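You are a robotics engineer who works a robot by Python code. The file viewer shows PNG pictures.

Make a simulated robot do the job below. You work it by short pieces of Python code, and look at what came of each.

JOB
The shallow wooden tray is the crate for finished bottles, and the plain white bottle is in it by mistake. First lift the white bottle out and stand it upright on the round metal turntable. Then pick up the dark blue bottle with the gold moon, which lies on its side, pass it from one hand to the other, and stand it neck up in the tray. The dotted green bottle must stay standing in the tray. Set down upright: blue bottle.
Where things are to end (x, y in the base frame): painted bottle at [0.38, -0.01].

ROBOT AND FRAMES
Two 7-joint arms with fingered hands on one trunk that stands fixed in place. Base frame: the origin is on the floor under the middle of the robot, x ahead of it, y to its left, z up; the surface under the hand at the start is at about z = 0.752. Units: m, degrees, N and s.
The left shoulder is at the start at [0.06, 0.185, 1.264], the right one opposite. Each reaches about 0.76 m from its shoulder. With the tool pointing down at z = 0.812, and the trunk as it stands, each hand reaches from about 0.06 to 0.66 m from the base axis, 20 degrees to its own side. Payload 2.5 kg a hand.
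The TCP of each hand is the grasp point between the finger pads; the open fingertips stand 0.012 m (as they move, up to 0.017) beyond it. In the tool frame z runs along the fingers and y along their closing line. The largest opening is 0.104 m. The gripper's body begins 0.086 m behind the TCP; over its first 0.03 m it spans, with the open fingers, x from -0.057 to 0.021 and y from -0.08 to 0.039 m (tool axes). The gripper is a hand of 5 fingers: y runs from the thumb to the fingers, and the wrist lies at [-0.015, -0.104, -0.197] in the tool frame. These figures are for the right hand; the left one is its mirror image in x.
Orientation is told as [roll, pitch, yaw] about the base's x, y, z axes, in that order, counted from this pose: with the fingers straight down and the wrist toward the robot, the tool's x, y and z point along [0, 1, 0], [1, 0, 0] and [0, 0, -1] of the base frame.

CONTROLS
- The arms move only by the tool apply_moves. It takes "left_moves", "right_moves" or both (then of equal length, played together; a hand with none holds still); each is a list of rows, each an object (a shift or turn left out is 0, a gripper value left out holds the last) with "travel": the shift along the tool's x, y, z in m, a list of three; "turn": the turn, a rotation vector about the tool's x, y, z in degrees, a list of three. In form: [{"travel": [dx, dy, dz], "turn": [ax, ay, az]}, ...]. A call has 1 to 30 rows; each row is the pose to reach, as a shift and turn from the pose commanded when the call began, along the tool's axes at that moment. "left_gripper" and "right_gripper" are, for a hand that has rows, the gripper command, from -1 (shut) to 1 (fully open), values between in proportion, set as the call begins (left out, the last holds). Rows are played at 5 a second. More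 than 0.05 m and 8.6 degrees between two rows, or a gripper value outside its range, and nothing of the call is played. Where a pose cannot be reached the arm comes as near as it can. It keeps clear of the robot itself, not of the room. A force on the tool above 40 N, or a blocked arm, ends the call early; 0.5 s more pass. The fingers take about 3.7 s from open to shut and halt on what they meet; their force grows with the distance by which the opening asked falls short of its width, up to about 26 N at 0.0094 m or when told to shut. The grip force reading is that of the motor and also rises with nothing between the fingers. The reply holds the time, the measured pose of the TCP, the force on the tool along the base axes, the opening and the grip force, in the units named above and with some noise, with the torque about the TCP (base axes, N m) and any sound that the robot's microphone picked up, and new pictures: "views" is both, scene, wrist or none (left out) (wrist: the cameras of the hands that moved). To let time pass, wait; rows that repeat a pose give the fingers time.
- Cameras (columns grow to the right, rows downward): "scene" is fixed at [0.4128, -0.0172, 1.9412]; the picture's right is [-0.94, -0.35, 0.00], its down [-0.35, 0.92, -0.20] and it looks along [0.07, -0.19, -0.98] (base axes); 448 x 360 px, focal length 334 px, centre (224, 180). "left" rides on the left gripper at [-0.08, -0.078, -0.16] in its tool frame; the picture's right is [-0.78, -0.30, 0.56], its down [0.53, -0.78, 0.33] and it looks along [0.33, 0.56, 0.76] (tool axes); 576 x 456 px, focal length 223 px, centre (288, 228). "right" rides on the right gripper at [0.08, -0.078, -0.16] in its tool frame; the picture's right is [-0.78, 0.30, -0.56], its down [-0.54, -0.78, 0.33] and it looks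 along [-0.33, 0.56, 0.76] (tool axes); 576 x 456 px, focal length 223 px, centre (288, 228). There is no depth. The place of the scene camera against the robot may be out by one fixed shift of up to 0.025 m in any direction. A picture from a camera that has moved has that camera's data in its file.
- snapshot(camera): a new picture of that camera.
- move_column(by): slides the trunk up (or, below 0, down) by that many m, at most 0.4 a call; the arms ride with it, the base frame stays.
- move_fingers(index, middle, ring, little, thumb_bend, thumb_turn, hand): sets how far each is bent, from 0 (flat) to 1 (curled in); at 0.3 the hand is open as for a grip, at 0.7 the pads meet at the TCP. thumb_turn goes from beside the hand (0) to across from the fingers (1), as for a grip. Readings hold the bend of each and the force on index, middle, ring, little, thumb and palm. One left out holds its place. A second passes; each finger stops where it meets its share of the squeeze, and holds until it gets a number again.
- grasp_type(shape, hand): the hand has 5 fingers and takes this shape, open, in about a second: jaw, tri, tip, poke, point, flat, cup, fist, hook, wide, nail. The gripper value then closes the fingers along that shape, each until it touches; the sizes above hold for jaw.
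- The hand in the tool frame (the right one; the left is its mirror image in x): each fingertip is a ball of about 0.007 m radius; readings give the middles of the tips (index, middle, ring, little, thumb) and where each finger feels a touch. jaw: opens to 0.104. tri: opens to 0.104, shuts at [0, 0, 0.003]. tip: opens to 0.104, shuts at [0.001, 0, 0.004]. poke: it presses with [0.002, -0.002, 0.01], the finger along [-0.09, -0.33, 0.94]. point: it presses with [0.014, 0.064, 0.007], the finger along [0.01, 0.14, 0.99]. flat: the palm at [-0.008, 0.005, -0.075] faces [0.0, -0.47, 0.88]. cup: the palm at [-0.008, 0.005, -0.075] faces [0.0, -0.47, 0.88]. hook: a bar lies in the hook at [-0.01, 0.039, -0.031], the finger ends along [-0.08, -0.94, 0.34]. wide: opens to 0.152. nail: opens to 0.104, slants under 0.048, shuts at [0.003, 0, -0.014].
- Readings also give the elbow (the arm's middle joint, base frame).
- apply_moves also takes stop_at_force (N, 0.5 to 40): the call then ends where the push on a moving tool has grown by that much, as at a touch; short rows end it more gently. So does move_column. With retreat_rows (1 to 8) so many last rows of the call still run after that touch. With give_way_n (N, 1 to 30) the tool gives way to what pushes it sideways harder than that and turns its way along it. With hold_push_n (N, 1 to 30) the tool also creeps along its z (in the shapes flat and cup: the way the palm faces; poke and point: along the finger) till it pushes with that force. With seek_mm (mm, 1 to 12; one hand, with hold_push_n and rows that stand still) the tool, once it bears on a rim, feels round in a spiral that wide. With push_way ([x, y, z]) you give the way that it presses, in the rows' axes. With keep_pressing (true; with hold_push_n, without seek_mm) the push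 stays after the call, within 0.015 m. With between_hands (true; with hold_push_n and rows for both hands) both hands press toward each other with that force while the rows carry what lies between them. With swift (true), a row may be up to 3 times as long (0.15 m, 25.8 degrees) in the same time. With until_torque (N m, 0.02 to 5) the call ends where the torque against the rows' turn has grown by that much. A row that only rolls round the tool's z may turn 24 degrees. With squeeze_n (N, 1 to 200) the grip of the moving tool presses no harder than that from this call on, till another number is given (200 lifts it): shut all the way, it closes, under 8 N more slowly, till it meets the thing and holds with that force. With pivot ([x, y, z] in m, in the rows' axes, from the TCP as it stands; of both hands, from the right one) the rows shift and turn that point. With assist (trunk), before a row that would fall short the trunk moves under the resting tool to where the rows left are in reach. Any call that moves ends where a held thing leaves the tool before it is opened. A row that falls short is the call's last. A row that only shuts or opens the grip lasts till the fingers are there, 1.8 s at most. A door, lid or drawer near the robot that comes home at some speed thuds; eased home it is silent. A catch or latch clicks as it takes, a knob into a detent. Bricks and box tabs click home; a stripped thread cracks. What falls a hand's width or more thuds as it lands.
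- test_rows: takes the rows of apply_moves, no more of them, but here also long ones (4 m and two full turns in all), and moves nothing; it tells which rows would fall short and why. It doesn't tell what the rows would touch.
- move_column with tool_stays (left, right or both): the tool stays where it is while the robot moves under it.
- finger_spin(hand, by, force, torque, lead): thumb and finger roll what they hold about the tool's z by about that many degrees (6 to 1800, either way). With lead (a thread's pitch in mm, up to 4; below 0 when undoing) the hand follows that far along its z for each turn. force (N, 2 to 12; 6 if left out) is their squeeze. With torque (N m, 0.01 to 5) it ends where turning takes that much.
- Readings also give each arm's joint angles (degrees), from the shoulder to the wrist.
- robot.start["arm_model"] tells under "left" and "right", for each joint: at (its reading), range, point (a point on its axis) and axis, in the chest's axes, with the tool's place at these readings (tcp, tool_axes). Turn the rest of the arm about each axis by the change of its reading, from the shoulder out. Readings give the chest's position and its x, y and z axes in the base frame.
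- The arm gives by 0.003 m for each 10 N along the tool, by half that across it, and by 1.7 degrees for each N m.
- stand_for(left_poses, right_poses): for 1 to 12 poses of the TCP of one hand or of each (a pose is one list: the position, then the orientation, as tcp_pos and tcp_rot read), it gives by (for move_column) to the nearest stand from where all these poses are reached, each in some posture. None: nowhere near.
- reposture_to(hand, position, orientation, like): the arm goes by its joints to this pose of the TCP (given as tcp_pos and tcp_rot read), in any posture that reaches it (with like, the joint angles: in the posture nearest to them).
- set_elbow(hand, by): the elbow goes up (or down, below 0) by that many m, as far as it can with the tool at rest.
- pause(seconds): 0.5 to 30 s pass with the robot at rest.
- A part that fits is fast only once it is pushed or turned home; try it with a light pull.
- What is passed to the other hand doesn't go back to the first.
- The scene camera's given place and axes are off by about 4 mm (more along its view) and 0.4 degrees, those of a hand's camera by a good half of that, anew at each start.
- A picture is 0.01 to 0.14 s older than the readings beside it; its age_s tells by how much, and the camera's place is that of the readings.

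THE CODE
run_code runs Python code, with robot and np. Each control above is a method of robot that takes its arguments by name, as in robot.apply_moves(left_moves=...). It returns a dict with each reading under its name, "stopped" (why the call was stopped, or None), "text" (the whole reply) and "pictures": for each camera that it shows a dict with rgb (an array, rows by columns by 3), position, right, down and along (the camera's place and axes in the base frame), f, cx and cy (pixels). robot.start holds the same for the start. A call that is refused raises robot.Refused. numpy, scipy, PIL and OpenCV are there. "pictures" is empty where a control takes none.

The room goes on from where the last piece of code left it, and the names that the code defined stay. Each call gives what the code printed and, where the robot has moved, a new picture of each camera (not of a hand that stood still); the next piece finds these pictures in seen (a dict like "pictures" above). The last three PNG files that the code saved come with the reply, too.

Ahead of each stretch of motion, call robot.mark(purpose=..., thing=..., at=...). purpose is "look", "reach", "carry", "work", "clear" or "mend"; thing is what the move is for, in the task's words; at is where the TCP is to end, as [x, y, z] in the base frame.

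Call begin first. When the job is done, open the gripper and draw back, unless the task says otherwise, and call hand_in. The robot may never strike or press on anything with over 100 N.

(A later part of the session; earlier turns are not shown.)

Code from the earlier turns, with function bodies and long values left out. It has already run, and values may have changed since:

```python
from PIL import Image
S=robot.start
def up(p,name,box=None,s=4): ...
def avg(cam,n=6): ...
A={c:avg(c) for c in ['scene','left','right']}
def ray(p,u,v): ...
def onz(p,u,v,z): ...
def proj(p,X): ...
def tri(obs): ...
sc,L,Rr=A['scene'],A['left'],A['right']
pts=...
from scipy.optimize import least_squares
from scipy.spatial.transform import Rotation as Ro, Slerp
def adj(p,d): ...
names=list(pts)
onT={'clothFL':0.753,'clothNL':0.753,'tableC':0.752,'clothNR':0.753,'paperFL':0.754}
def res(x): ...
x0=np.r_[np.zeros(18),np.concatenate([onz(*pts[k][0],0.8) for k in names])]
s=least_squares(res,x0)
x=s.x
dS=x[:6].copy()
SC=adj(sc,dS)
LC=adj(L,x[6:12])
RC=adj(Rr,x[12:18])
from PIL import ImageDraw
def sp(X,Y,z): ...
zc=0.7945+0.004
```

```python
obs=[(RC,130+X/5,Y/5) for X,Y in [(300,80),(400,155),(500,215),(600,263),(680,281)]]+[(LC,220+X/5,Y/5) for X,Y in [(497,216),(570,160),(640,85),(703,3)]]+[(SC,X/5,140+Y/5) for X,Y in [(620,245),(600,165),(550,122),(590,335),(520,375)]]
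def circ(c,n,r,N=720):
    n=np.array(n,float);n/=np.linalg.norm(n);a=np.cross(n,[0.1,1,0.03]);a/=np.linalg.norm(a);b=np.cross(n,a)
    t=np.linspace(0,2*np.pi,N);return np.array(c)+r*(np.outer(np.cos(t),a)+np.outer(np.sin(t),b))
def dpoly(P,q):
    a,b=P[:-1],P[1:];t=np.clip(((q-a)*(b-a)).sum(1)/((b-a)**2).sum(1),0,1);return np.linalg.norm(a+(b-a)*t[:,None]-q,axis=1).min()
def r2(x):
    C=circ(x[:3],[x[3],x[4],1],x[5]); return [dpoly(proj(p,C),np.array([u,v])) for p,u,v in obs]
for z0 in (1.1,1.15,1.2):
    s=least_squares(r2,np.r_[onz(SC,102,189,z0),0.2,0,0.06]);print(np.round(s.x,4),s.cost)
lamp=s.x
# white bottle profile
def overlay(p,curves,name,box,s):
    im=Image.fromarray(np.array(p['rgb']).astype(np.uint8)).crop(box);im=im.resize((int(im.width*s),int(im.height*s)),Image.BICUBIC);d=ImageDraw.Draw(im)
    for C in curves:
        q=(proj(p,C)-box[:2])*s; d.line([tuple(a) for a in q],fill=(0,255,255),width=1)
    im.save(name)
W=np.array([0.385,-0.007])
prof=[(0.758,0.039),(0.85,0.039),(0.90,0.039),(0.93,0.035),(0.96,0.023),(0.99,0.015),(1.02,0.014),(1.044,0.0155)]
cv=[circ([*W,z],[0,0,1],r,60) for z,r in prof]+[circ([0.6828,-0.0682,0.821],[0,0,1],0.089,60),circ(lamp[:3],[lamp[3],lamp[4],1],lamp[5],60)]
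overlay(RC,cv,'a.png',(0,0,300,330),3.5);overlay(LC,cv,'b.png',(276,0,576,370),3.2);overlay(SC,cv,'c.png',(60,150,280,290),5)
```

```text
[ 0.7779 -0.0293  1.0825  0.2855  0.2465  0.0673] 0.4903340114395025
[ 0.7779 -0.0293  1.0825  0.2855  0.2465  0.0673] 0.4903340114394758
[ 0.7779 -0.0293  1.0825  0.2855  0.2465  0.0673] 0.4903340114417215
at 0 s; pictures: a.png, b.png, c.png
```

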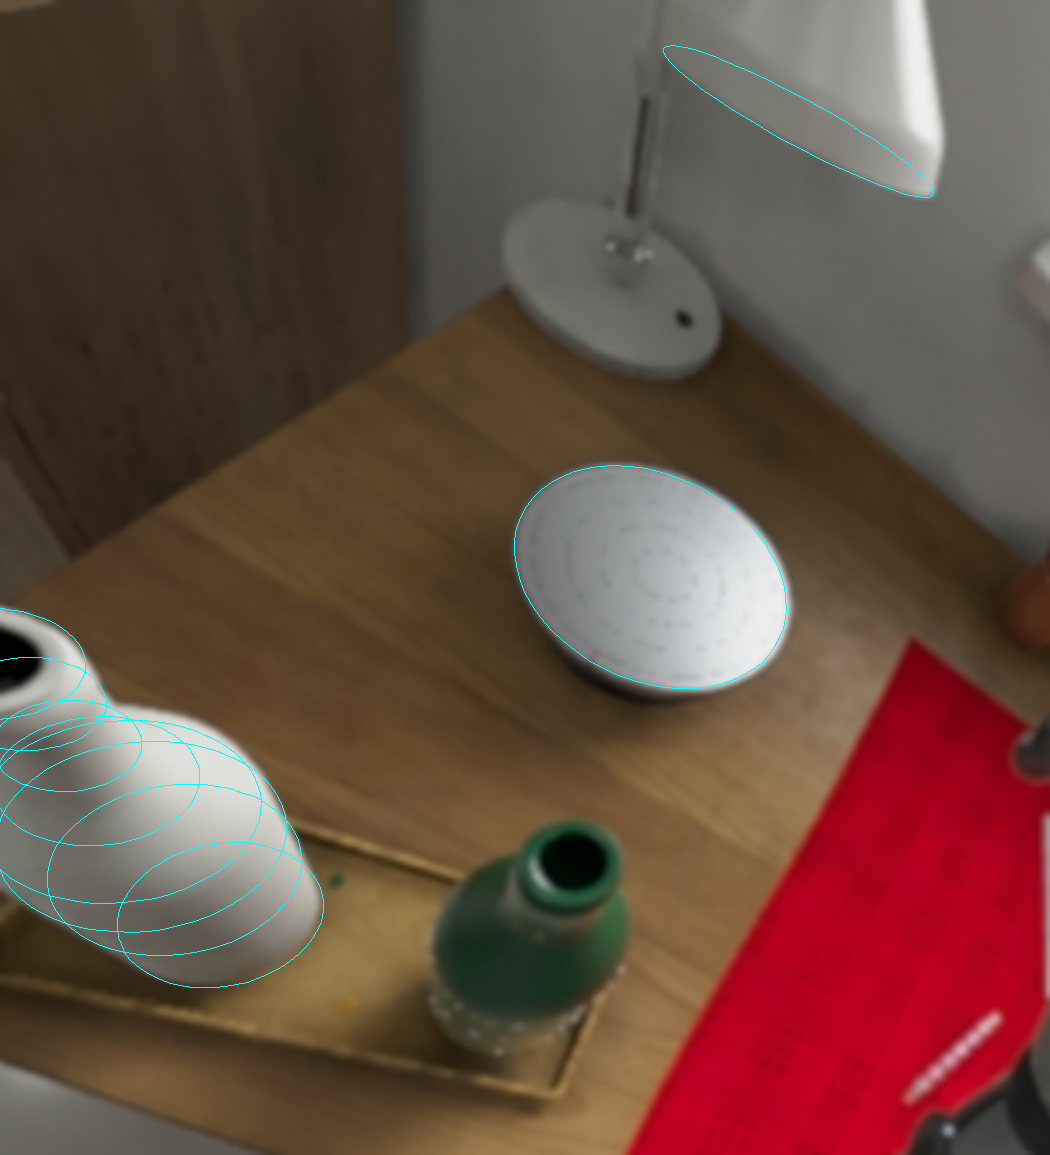

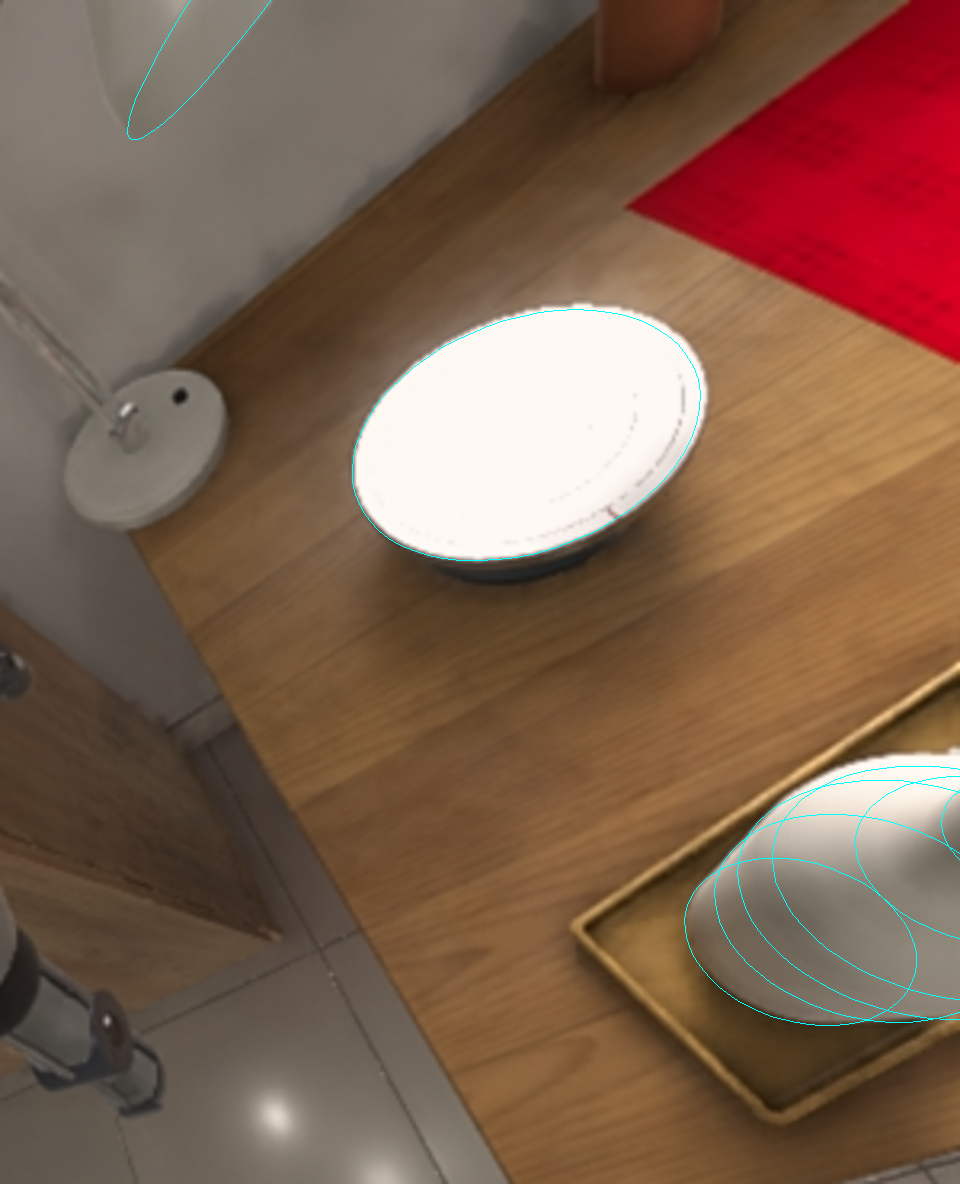

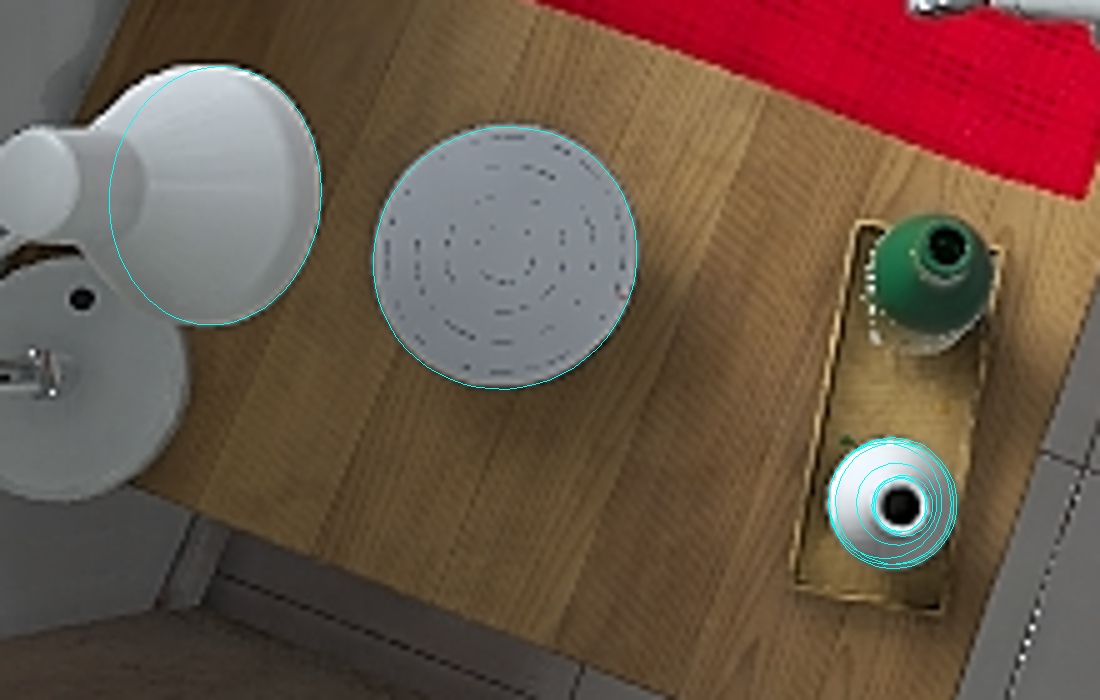

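```python
AM=S['arm_model']
R0=np.array([[0,1,0],[1,0,0],[0,0,-1]],float).T
def rpy2R(r): return Ro.from_euler('xyz',r,degrees=True).as_matrix()@R0
def R2rpy(R): return Ro.from_matrix(R@R0.T).as_euler('xyz',degrees=True)
def fk(h,q,cz):
    m=AM[h];R=np.eye(3);t=np.zeros(3);P=[]
    for i in range(7):
        a=np.array(m['axis'][i]);a/=np.linalg.norm(a);p=np.array(m['point'][i])
        P.append(R@p+t)
        Ri=Ro.from_rotvec(a*np.radians(q[i]-m['at'][i])).as_matrix()
        t=R@(p-Ri@p)+t;R=R@Ri
    c=np.array([0,0,cz])
    return R@np.array(m['tcp'])+t+c,R@np.array(m['tool_axes']).T,np.array(P)+c
def ik(h,p,Rt,cz,q0,w=0.002):
    rg=np.array(AM[h]['range']);q0=np.clip(np.array(q0,float),rg[:,0]+.1,rg[:,1]-.1)
    def r(q):
        a,R,_=fk(h,q,cz);return np.r_[(a-p)*100,Ro.from_matrix(R@Rt.T).as_rotvec()*20,(q-q0)*w]
    s=least_squares(r,q0,bounds=(rg[:,0],rg[:,1]));return s.x,np.linalg.norm(s.fun[:6])
def side(h,az,pitch=0):
    a=np.radians(az);z=np.array([np.cos(a),np.sin(a),0]);x=np.array([0,0,1.0 if h=='right' else -1.0]);y=np.cross(z,x)
    R=np.c_[x,y,z]
    return Ro.from_rotvec(np.radians(pitch)*np.cross([0,0,1],z)).as_matrix()@R
def rows_from(p0,R0_,poses):
    return [{'travel':(R0_.T@(p-p0)).tolist(),'turn':Ro.from_matrix(R0_.T@R).as_rotvec(degrees=True).tolist()} for p,R in poses]
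pl=np.array(S['left_tcp_pos']);Rl=rpy2R(S['left_tcp_rot'])
r=robot.test_rows(left_moves=rows_from(pl,Rl,[(np.array([0.37,0.12,0.92]),side('left',-80)),(np.array([0.387,-0.017,0.89]),side('left',-80)),(np.array([0.387,-0.017,0.99]),side('left',-80)),(np.array([0.67,-0.08,0.96]),side('left',-55))]))
print(r)
# hand outline on the plane x=0 of the right tool frame
pr=np.array(S['right_tcp_pos']);Rr_=rpy2R(S['right_tcp_rot'])
def toolplane(p,u,v,pt,Rt,x=0):
    o,d=ray(p,u,v);o=Rt.T@(o-pt);d=Rt.T@d;return o+d*(x-o[0])/d[0]
for n,(X,Y) in {'tip':(100,705),'j2':(175,655),'j1':(270,590),'mid':(380,490),'base':(500,420),'in1':(150,590),'in2':(230,555),'in3':(275,480),'in4':(330,390),'in5':(420,335),'idx tip':(265,185),'idx2':(330,165),'idx3':(410,150)}.items():
    print(n,np.round(toolplane(Rr,230+X/4,170+Y/4,pr,Rr_,0.0 if 'idx' not in n else 0.008),3))
```

```text
{'stopped': None, 'text': 'left hand would fall short: row 4 (row 4: the arm is stretched; short by 0.016 m and 1.0 degrees; the last pose is in reach with the trunk moved by -0.1 m; with assist the robot looks for a place from which the rows are in reach)\nleft fingertips at the last pose, as now bent (base frame): [[0.718, -0.05, 0.965], [0.719, -0.05, 0.948], [0.718, -0.046, 0.931], [0.705, -0.033, 0.916], [0.622, -0.116, 0.959]]', 'left hand would fall short': 'row 4 (row 4: the arm is stretched; short by 0.016 m and 1.0 degrees; the last pose is in reach with the trunk moved by -0.1 m; with assist the robot looks for a place from which the rows are in reach)', 'left fingertips at the last pose, as now bent (base frame)': [[0.718, -0.05, 0.965], [0.719, -0.05, 0.948], [0.718, -0.046, 0.931], [0.705, -0.033, 0.916], [0.622, -0.116, 0.959]], 'pictures': {}}
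tip [ 0.    -0.061  0.005]
j2 [ 0.    -0.052 -0.016]
j1 [ 0.    -0.041 -0.039]
mid [ 0.    -0.027 -0.06 ]
base [ 0.    -0.02  -0.081]
in1 [ 0.    -0.04   0.001]
in2 [ 0.    -0.035 -0.024]
in3 [ 0.    -0.022 -0.031]
in4 [ 0.    -0.006 -0.04 ]
in5 [ 0.    -0.    -0.061]
idx tip [ 0.008  0.056 -0.002]
idx2 [ 0.008  0.048 -0.03 ]
idx3 [ 0.008  0.037 -0.057]
at 0 s; pictures: scene
```

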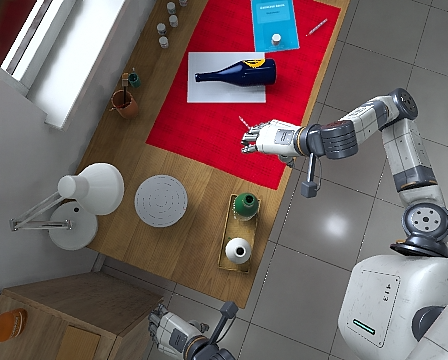

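```python
print('cab floor',onz(SC,110+325/6,150+882/6,0),onz(LC,336+108/4,60+932/4,0))
print('cab top far',tri([(SC,8/3,868/3),(LC,243,163)]))
for z in (0.7,0.8,0.9): print(z,onz(SC,352/3,1005/3,z))
Bb=np.array([0.478,-0.668,0.80]);Bm=np.array([0.746,-0.541,0.80]);ub=(Bm-Bb)/np.linalg.norm(Bm-Bb)
def blueR(t1,t2):
    x=ub;z=np.array([0,0,-1.]);R=np.c_[x,np.cross(z,x),z]
    return R@Ro.from_rotvec([-np.radians(t1),0,0]).as_matrix()@Ro.from_rotvec([0,np.radians(t2),0]).as_matrix()
wr=np.array([-0.015,-0.104,-0.197])
for t1 in (10,15,20,25,30):
  for t2 in (0,8):
    R=blueR(t1,t2);p=Bb+ub*0.105;w=p+R@wr
    hd=np.linalg.norm(w[:2]-[0.06,-0.185])
    r=robot.stand_for(right_poses=[list(p)+list(R2rpy(R))])
    print(t1,t2,np.round(w,3),round(hd,3),r['text'])
```

```text
cab floor [0.64926392 0.3716384  0.        ] [0.65332049 0.38179576 0.        ]
cab top far (array([1.05365152, 0.37566006, 0.81479455]), [0.0002, 0.0002])
0.7 [0.67245813 0.4093088  0.7       ]
0.8 [0.65253981 0.37596353 0.8       ]
0.9 [0.63262149 0.34261825 0.9       ]
10 0 [ 0.501 -0.506  0.976] 0.545 by: None
10 8 [ 0.476 -0.518  0.972] 0.533 by: None
15 0 [ 0.494 -0.493  0.963] 0.532 by: None
15 8 [ 0.47  -0.505  0.96 ] 0.52 by: None
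20 0 [ 0.489 -0.48   0.95 ] 0.52 by: None
20 8 [ 0.465 -0.493  0.946] 0.509 by: None
25 0 [ 0.483 -0.469  0.935] 0.51 by: None
25 8 [ 0.459 -0.482  0.931] 0.498 by: -0.3
30 0 [ 0.479 -0.459  0.919] 0.5 by: -0.3
30 8 [ 0.455 -0.473  0.915] 0.488 by: -0.3
at 0 s; pictures: scene
```

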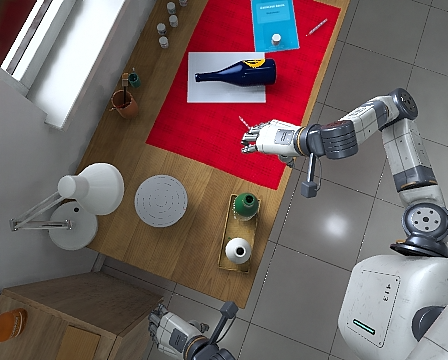

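```python
from scipy.interpolate import CubicSpline, PchipInterpolator
def state(n=6):
    rs=[robot.snapshot(camera='scene') for i in range(n)]
    return rs
def show(r,hs=('left','right')):
    print('stopped',r['stopped'],'t',r.get('time'),'chest',r.get('chest position'))
    for k,v in r.items():
        if k in('text','pictures','stopped','time','chest position','chest axes','trunk travel left (down, up)'): continue
        if any(k.startswith(h) for h in hs) or not(k.startswith('left') or k.startswith('right')): print(' ',k,v)
def sample(f,vmax=0.04,wmax=7.5,ease=(2,3),n=None):
    # f(u)->(p,R), u in 0..1 ; rows with even pace and eased ends
    U=np.linspace(0,1,301);Q=[f(u) for u in U]
    c=np.r_[0,np.cumsum([max(np.linalg.norm(b[0]-a[0])/vmax,np.degrees(Ro.from_matrix(a[1].T@b[1]).magnitude())/wmax)+1e-9 for a,b in zip(Q[:-1],Q[1:])])]
    N=n or 1
    while True:
        w=np.array([min(1,(i+1)/(ease[0]+1),(N-i)/(ease[1]+1)) for i in range(N)])
        if n or w.sum()>=c[-1]: break
        N+=1
    return [f(u) for u in np.interp(np.cumsum(w)/w.sum()*c[-1],c,U)]
def bez(P,u):
    P=[np.array(p,float) for p in P]
    while len(P)>1: P=[a+(b-a)*u for a,b in zip(P[:-1],P[1:])]
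    return P[0]
def slerp(Ra,Rb,u): return Ra@Ro.from_rotvec(Ro.from_matrix(Ra.T@Rb).as_rotvec()*np.clip(u,0,1)).as_matrix()
CMD={}
def test(h,poses):
    r=robot.test_rows(**{h+'_moves':rows_from(*CMD[h],poses)});print(len(poses),'rows:',r['text']);return r
def go(h,poses,grip=None,**kw):
    a={h+'_moves':rows_from(*CMD[h],poses)}
    if grip is not None:a[h+'_gripper']=grip
    r=robot.apply_moves(**a,**kw)
    if r['stopped']: CMD[h]=(np.array(r[h+'_tcp_pos']),rpy2R(r[h+'_tcp_rot']))
    else: CMD[h]=(np.array(poses[-1][0]),poses[-1][1])
    show(r,(h,));print('  cmd',np.round(CMD[h][0],4),'rot err',np.round(Ro.from_matrix(rpy2R(r[h+'_tcp_rot'])@CMD[h][1].T).as_rotvec(degrees=True),2))
    return r
robot.mark(purpose='reach',thing='white bottle',at=[0.385,-0.009,0.895])
r=robot.move_column(by=-0.22);show(r)
for h in('left','right'): CMD[h]=(np.array(r[h+'_tcp_pos']),rpy2R(r[h+'_tcp_rot']))
Rg=side('left',-80);Wg=np.array([0.385,-0.007,0.895]);pre=Wg-Rg[:,2]*0.085
p0,Ra=CMD['left']
path=sample(lambda u:(bez([p0,[0.40,0.20,0.895],Wg-Rg[:,2]*0.17,pre],u),slerp(Ra,Rg,u)))
test('left',path)
q=r['left_joint angles']
for p,R in path:
    q,e=ik('left',p,R,r['chest position'][2],q);print(np.round(p,3),np.round(q),round(e,3),np.round(fk('left',q,1.044)[2][3],3))
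print(robot.snapshot(camera='scene')['text'])
```

```text
stopped None t 3.2 chest [0.0003, -0.0001, 1.044]
  left_tcp_pos [0.4611, 0.1888, 0.8776]
  left_tcp_rot [0.0, -0.1, 0.0]
  left_force [0.8, 0.3, 0.4]
  left_ft_torque [-0.02, 0.01, -0.02]
  left_gripper_width 0.1034
  left_finger_force 0.0
  left_shape jaw
  left_bend [0.3, 0.3, 0.3, 0.3, 0.3, 0.97]
  left_finger forces [0.0, 0.0, 0.0, 0.0, 0.0, 0.1]
  left_fingertips [[-0.0061, 0.0577, 0.0033], [0.0107, 0.0595, 0.0041], [0.0283, 0.0597, 0.0001], [0.0427, 0.0573, -0.0184], [-0.0004, -0.059, 0.0019]]
  left_joint angles [49.6, 45.9, -31.8, 120.2, 46.3, -100.5, 43.6]
  left_elbow [0.2213, 0.3741, 0.929]
  right_tcp_pos [0.4024, -0.2395, 0.9445]
  right_tcp_rot [0.0, 0.0, 0.1]
  right_force [-0.2, -0.2, 0.1]
  right_ft_torque [0.0, 0.01, -0.02]
  right_gripper_width 0.1035
  right_finger_force 0.0
  right_shape jaw
  right_bend [0.3, 0.3, 0.3, 0.3, 0.3, 0.97]
  right_finger forces [0.1, 0.0, 0.0, 0.0, 0.0, 0.0]
  right_fingertips [[0.006, 0.0582, 0.0024], [-0.0104, 0.059, 0.0034], [-0.0272, 0.0587, -0.0001], [-0.0434, 0.0571, -0.0192], [0.0003, -0.0596, 0.0018]]
  right_joint angles [57.0, 65.5, -26.3, 128.6, -110.8, 100.7, -133.7]
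  right_elbow [0.17, -0.4282, 0.9942]
15 rows: every row is in reach
left fingertips at the last pose, as now bent (base frame): [[0.428, 0.084, 0.901], [0.429, 0.083, 0.884], [0.429, 0.087, 0.867], [0.423, 0.106, 0.852], [0.313, 0.065, 0.895]]
[0.456 0.19  0.879] [ 47.  47. -29. 122.  48. -99.  45.] 0.0 [0.212 0.377 0.928]
[0.447 0.191 0.881] [ 43.  50. -24. 124.  52. -96.  46.] 0.0 [0.195 0.387 0.925]
[0.433 0.19  0.885] [ 35.  53. -16. 127.  57. -91.  48.] 0.0 [0.17  0.399 0.919]
[0.421 0.188 0.887] [ 25.  55.  -6. 129.  62. -86.  49.] 0.001 [0.145 0.404 0.91 ]
[0.409 0.184 0.89 ] [ 15.  53.   5. 131.  66. -82.  49.] 0.001 [0.121 0.401 0.893]
[0.398 0.178 0.891] [  7.  49.  13. 133.  68. -80.  48.] 0.0 [0.101 0.391 0.873]
[0.389 0.171 0.893] [  1.  44.  19. 134.  71. -77.  47.] 0.0 [0.082 0.376 0.854]
[0.382 0.161 0.894] [ -4.  38.  22. 136.  73. -74.  46.] 0.0 [0.064 0.359 0.836]
[0.375 0.15  0.894] [ -8.  33.  24. 136.  75. -71.  45.] 0.0 [0.046 0.338 0.821]
[0.371 0.136 0.895] [-12.  27.  24. 137.  77. -67.  43.] 0.0 [0.031 0.316 0.809]
[0.368 0.122 0.895] [-14.  21.  23. 137.  78. -64.  41.] 0.0 [0.017 0.291 0.799]
[0.367 0.105 0.895] [-16.  16.  20. 136.  79. -60.  38.] 0.0 [0.005 0.265 0.791]
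[0.368 0.091 0.895] [-18.  11.  17. 135.  80. -57.  36.] 0.0 [-0.002  0.244  0.787]
[0.369 0.082 0.895] [-18.   8.  15. 134.  81. -55.  34.] 0.0 [-0.006  0.23   0.785]
[0.37  0.077 0.895] [-19.   7.  14. 133.  82. -54.  33.] 0.0 [-0.008  0.222  0.784]
taken
at 3 s; pictures: scene, right, left
```

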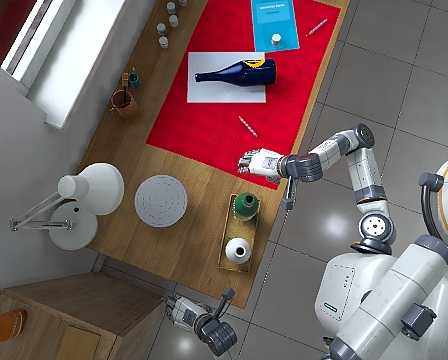

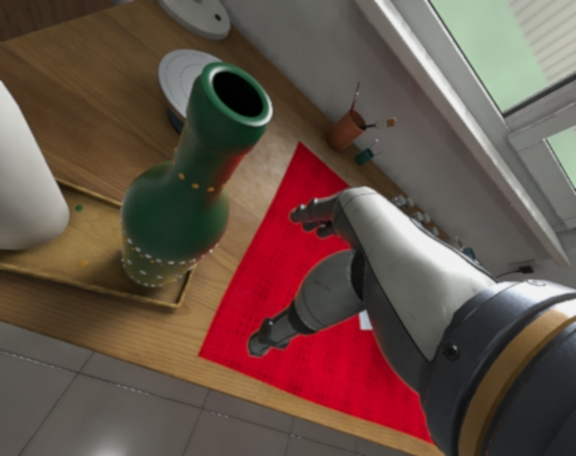

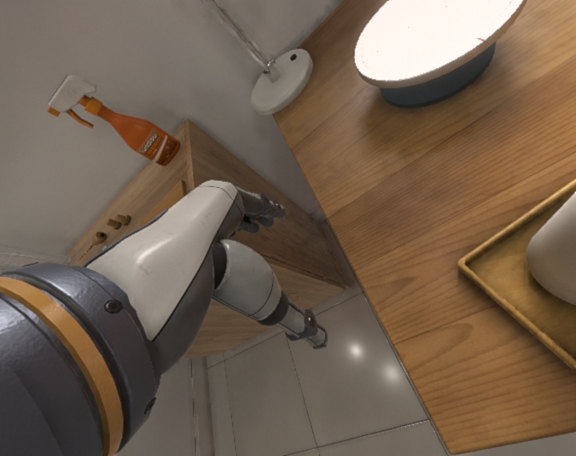

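```python
B={c:avg(c,5) for c in ['scene','left','right']}
trayO=np.array([[0.4719,-0.1816,0.7746],[0.3668,-0.1996,0.7746],[0.3233,0.0494,0.7746],[0.4257,0.0704,0.7746],[0.4719,-0.1816,0.7746]])
cv2=cv+[trayO]+[circ([0.41,-0.144,z],[0,0,1],r,60) for z,r in [(0.758,0.036),(0.88,0.036),(1.04,0.014)]]
overlay(B['left'],cv2[:3]+cv2[8:9]+[trayO],'a.png',(326,0,576,456),2.6);overlay(B['right'],cv2[:3]+cv2[8:9]+cv2[10:],'b.png',(0,30,320,370),3.4)
```

```text
at 3 s; pictures: a.png, b.png
```

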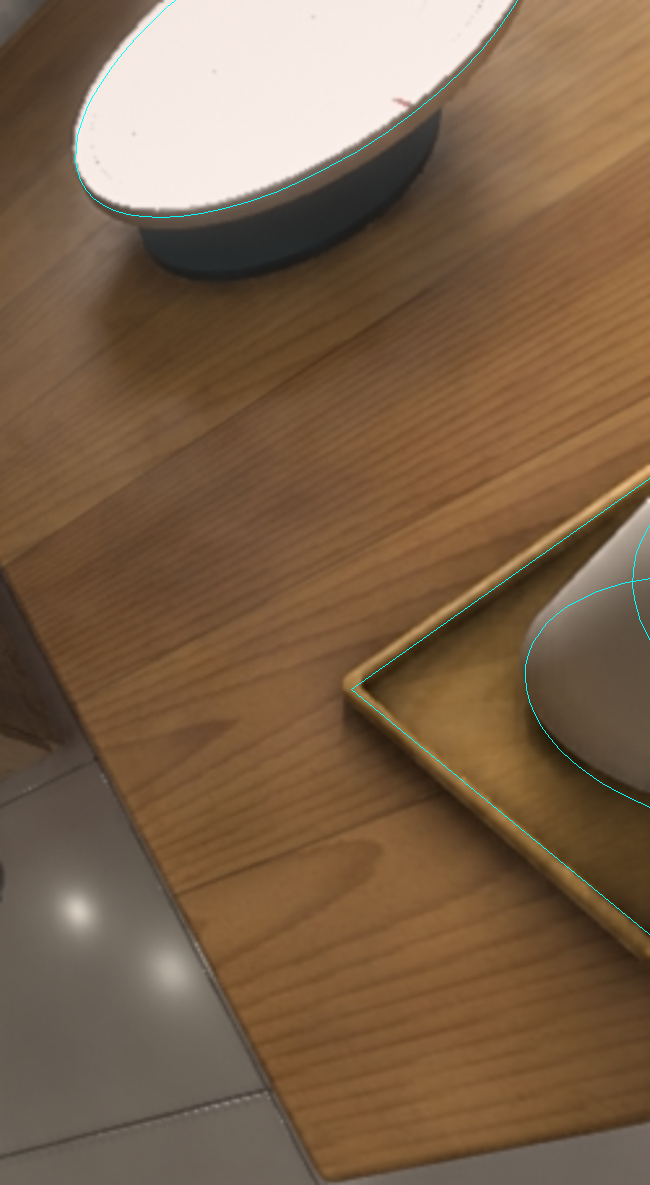

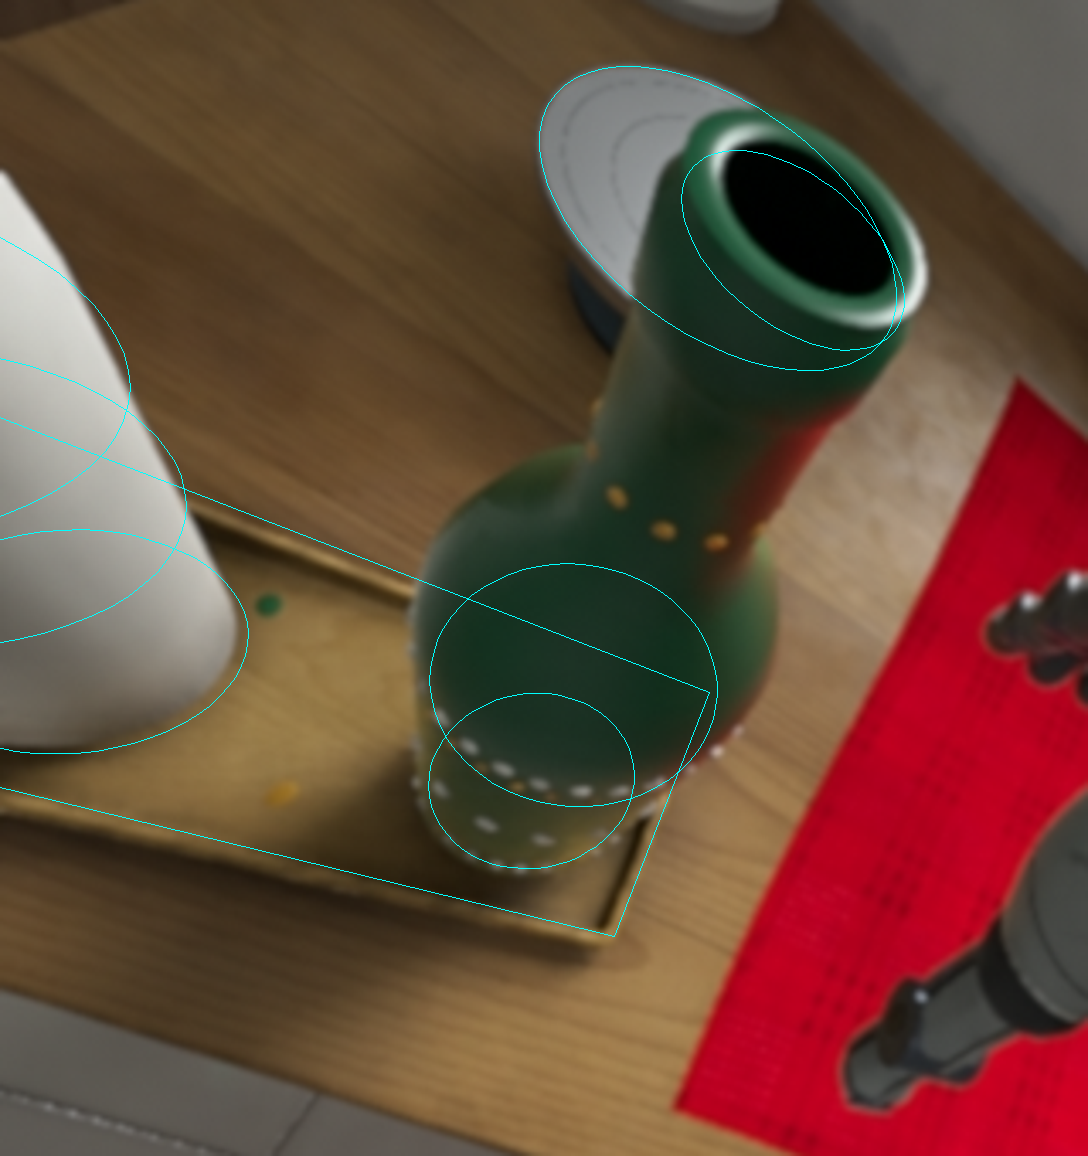

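```python
Wg=np.array([0.385,-0.006,0.895])+Rg[:,2]*0.003
p0,Ra=CMD['left']
path=sample(lambda u:(bez([p0,[0.385,0.21,0.895],Wg-Rg[:,2]*0.20,Wg-Rg[:,2]*0.12,Wg],u),slerp(Ra,Rg,np.sin(min(u/0.8,1)*np.pi/2))),vmax=0.03,ease=(2,4))
for p,R in path: print(np.round(p,3),round(np.degrees(Ro.from_matrix(R.T@Rg).magnitude())))
t=test('left',path)
if 'every row' in t['text']:
    robot.mark(purpose='reach',thing='white bottle',at=Wg.tolist())
    r=go('left',path,grip=1)
```

```text
[0.457 0.19  0.879] 88
[0.449 0.192 0.88 ] 83
[0.438 0.194 0.883] 76
[0.428 0.195 0.885] 69
[0.418 0.196 0.886] 62
[0.409 0.195 0.888] 55
[0.401 0.193 0.889] 48
[0.393 0.19  0.891] 41
[0.386 0.185 0.892] 34
[0.38  0.179 0.893] 26
[0.375 0.169 0.894] 19
[0.37  0.155 0.894] 12
[0.368 0.132 0.895] 5
[0.369 0.103 0.895] 1
[0.372 0.075 0.895] 0
[0.376 0.047 0.895] 0
[0.38  0.025 0.895] 0
[0.383 0.008 0.895] 0
[ 0.385 -0.003  0.895] 0
[ 0.386 -0.009  0.895] 0
20 rows: every row is in reach
left fingertips at the last pose, as now bent (base frame): [[0.443, -0.002, 0.901], [0.444, -0.002, 0.884], [0.445, 0.002, 0.867], [0.438, 0.02, 0.852], [0.328, -0.021, 0.895]]
stopped None t 7.5 chest [0.0006, 0.001, 1.0447]
  left_tcp_pos [0.3865, -0.0066, 0.8961]
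  left_tcp_rot [-89.8, -0.2, 10.0]
  left_force [0.2, 1.1, -0.3]
  left_ft_torque [-0.01, 0.0, -0.01]
  left_gripper_width 0.1036
  left_finger_force 0.1
  left_shape jaw
  left_bend [0.3, 0.3, 0.3, 0.3, 0.3, 0.97]
  left_finger forces [0.0, 0.0, 0.1, 0.0, 0.0, 0.0]
  left_fingertips [[-0.0061, 0.0577, 0.0033], [0.0107, 0.0595, 0.0041], [0.0283, 0.0597, 0.0001], [0.0427, 0.0573, -0.0184], [-0.0004, -0.059, 0.0019]]
  left_joint angles [-13.3, 12.8, -10.7, 132.4, 56.7, -35.4, 49.8]
  left_elbow [0.0162, 0.2421, 0.7805]
  left joints allow a turn about the tool's z of [10.0, -120.0]
  cmd [ 0.3855 -0.009   0.895 ] rot err [ 0.23 -0.16  0.  ]
at 8 s; pictures: scene, left
```

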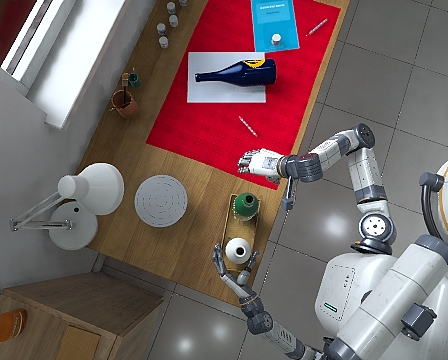

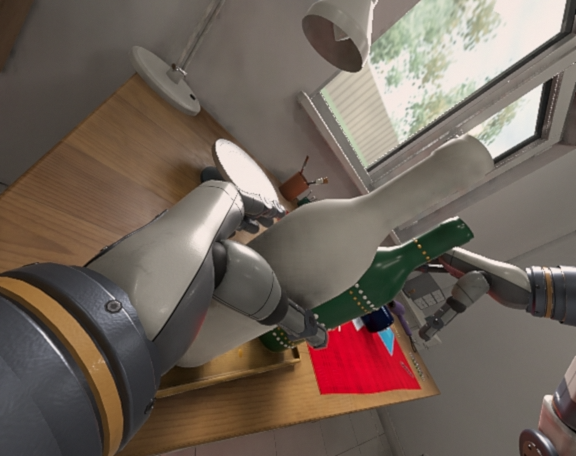

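```python
C1={c:avg(c,4) for c in ['scene','left']}
up(C1['scene'],'a.png',(195,220,285,320),10)
overlay(C1['left'],cv,'b.png',(140,0,520,400),3)
```

```text
at 8 s; pictures: a.png, b.png
```

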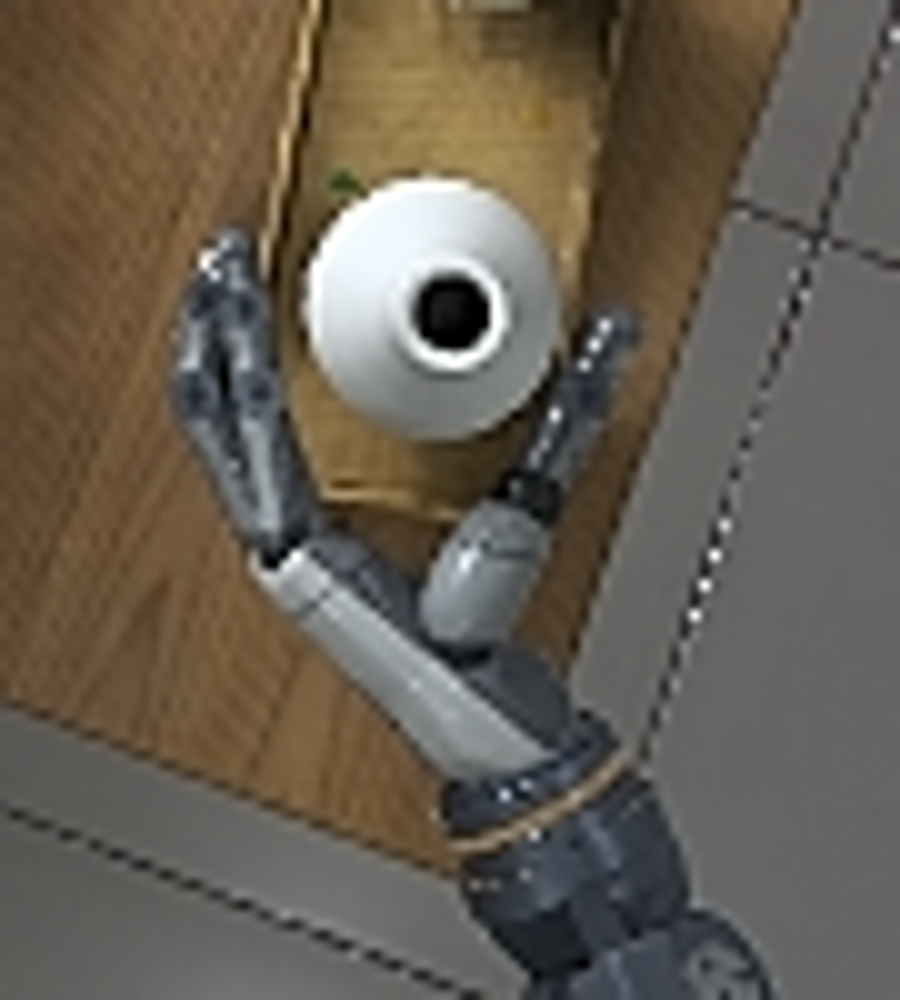

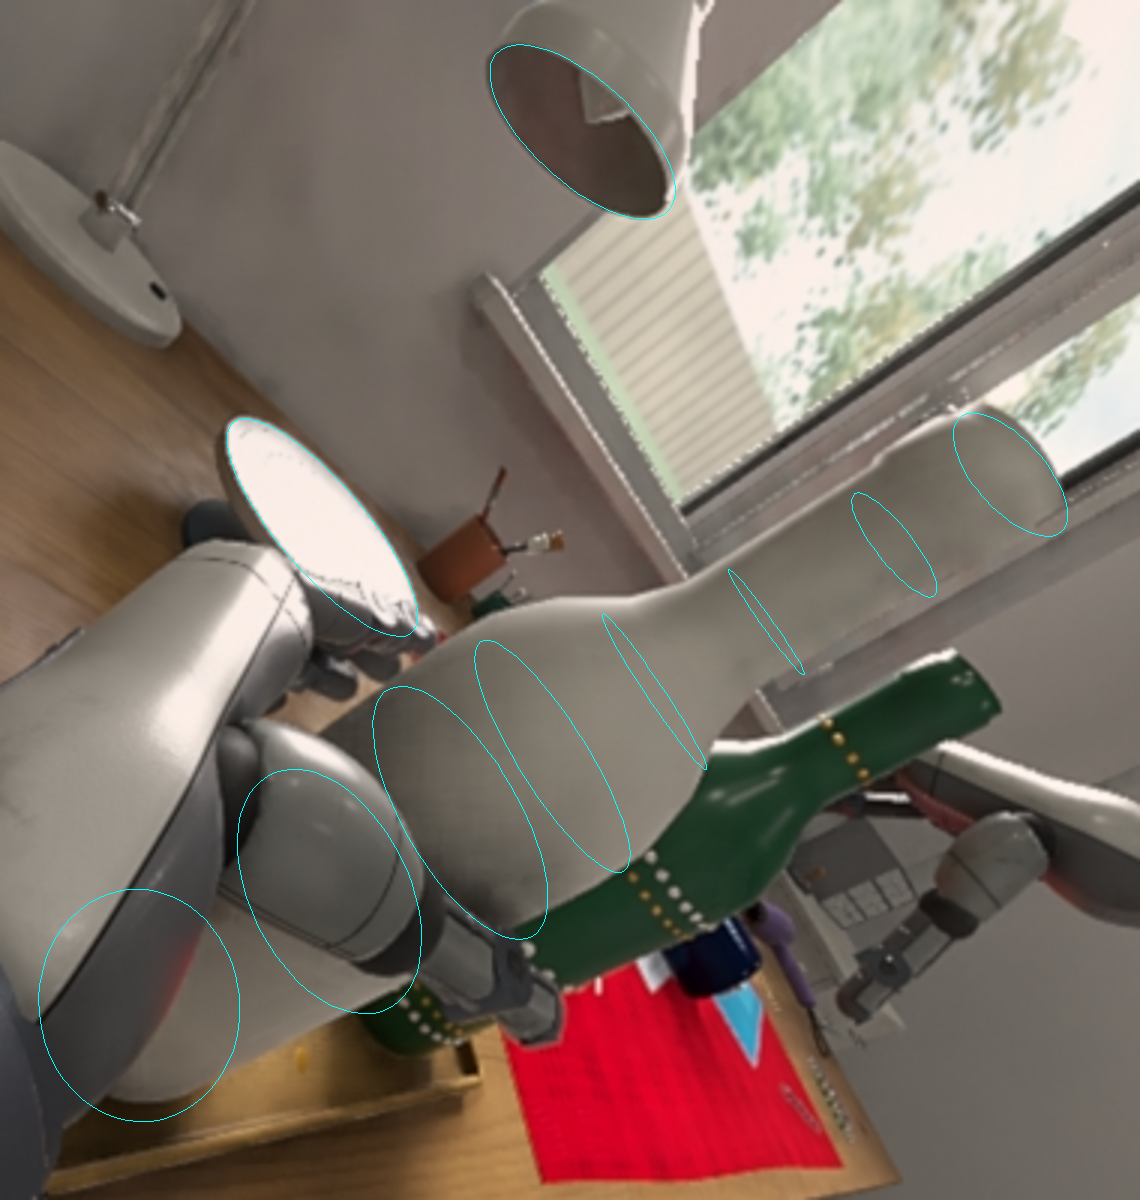

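```python
pg=CMD['left'][0]+Rg[:,2]*0.006+Rg[:,1]*0.0005
robot.mark(purpose='reach',thing='white bottle',at=pg.tolist())
r=go('left',[(pg,Rg)]*7,grip=-1)
```

```text
stopped None t 9.4 chest [0.0005, 0.0005, 1.0433]
  left_tcp_pos [0.3891, -0.014, 0.8955]
  left_tcp_rot [-89.8, -0.2, 9.9]
  left_force [0.5, -0.4, -0.3]
  left_mean force [0.47, 0.08, 0.09]
  left_ft_torque [0.03, -0.08, 0.01]
  left_gripper_width 0.0675
  left_finger_force 25.8
  left_shape jaw
  left_bend [0.47, 0.46, 0.46, 0.48, 0.42, 0.99]
  left_finger forces [4.2, 2.0, 1.9, 1.8, 10.3, 0.1]
  left_fingertips [[-0.0065, 0.0373, 0.0035], [0.0111, 0.0382, 0.0043], [0.0275, 0.0392, 0.0007], [0.0418, 0.0399, -0.0116], [0.0004, -0.0442, 0.003]]
  left_touch [[-0.0056, 0.0327, 0.0008], [0.0107, 0.033, 0.0013], [0.0277, 0.0332, -0.0008], [0.0432, 0.0342, -0.0135], [0.0005, -0.0396, -0.0035]]
  left_joint angles [-12.2, 13.1, -12.7, 132.0, 54.0, -34.5, 52.1]
  left_elbow [0.024, 0.2391, 0.7798]
  left joints allow a turn about the tool's z of [10.0, -120.0]
  cmd [ 0.3871 -0.0148  0.895 ] rot err [ 0.23 -0.16 -0.1 ]
at 9 s; pictures: scene, left
```

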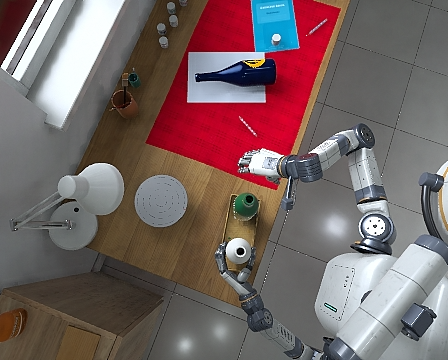

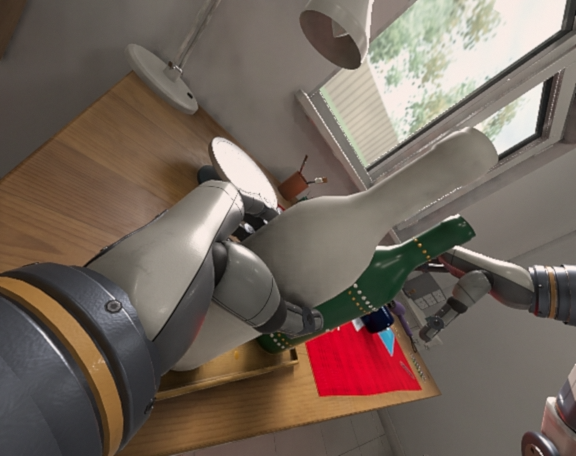

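```python
Rt=side('left',-58);Wt=np.array([0.668,-0.074,0.895+0.064])+Rt[:,2]*0.008+Rt[:,1]*0.002
robot.mark(purpose='carry',thing='white bottle',at=Wt.tolist())
p0=CMD['left'][0]
path=sample(lambda u:(bez([p0,p0+[0,0,0.04],p0+[0,0,0.06],p0+[0.008,0,0.07]],u),Rg),vmax=0.02,ease=(2,1))
r=go('left',path)
```

```text
stopped None t 11.0 chest [0.0008, 0.0005, 1.0438]
  left_tcp_pos [0.3946, -0.0146, 0.9652]
  left_tcp_rot [-89.8, 0.0, 9.9]
  left_force [0.4, -0.1, -3.6]
  left_ft_torque [-0.06, -0.02, -0.02]
  left_gripper_width 0.0637
  left_finger_force 25.6
  left_shape jaw
  left_bend [0.47, 0.47, 0.46, 0.47, 0.45, 0.99]
  left_finger forces [12.8, 7.0, 4.4, 2.1, 27.1, 0.1]
  left_fingertips [[-0.0044, 0.0372, 0.0046], [0.0111, 0.0372, 0.0036], [0.028, 0.0376, -0.0004], [0.043, 0.039, -0.0115], [0.0004, -0.0435, 0.0032]]
  left_touch [[-0.0043, 0.0337, -0.0002], [0.0104, 0.0332, 0.0022], [0.028, 0.0329, 0.0002], [0.0429, 0.0336, -0.0131], [-0.0005, -0.04, -0.0024]]
  left_joint angles [-0.4, 12.5, -12.0, 139.7, 42.0, -48.2, 72.9]
  left_elbow [0.0777, 0.2387, 0.7772]
  left joints allow a turn about the tool's z of [340.0, -100.0]
  cmd [ 0.3951 -0.0148  0.965 ] rot err [ 0.2   0.03 -0.1 ]
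at 11 s; pictures: scene, left
```

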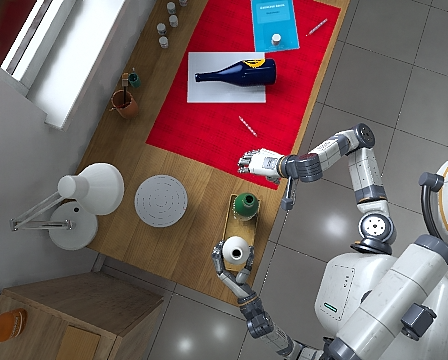

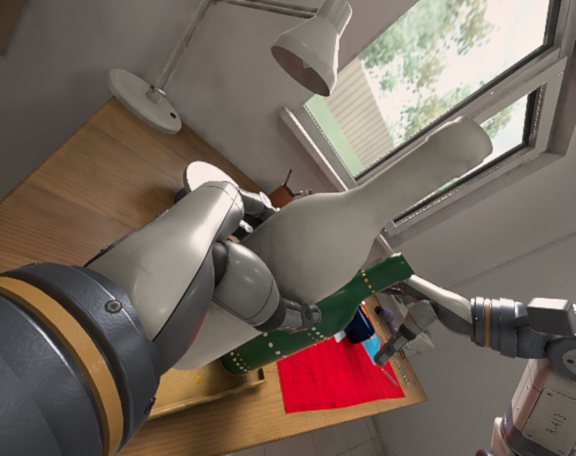

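```python
C2={c:avg(c,4) for c in ['scene','left']}
up(C2['scene'],'a.png',(205,225,265,285),14)
up(C2['left'],'b.png',(140,80,520,400),3)
up(C1['left'],'c.png',(140,80,520,400),3)
```

```text
at 11 s; pictures: a.png, b.png, c.png
```

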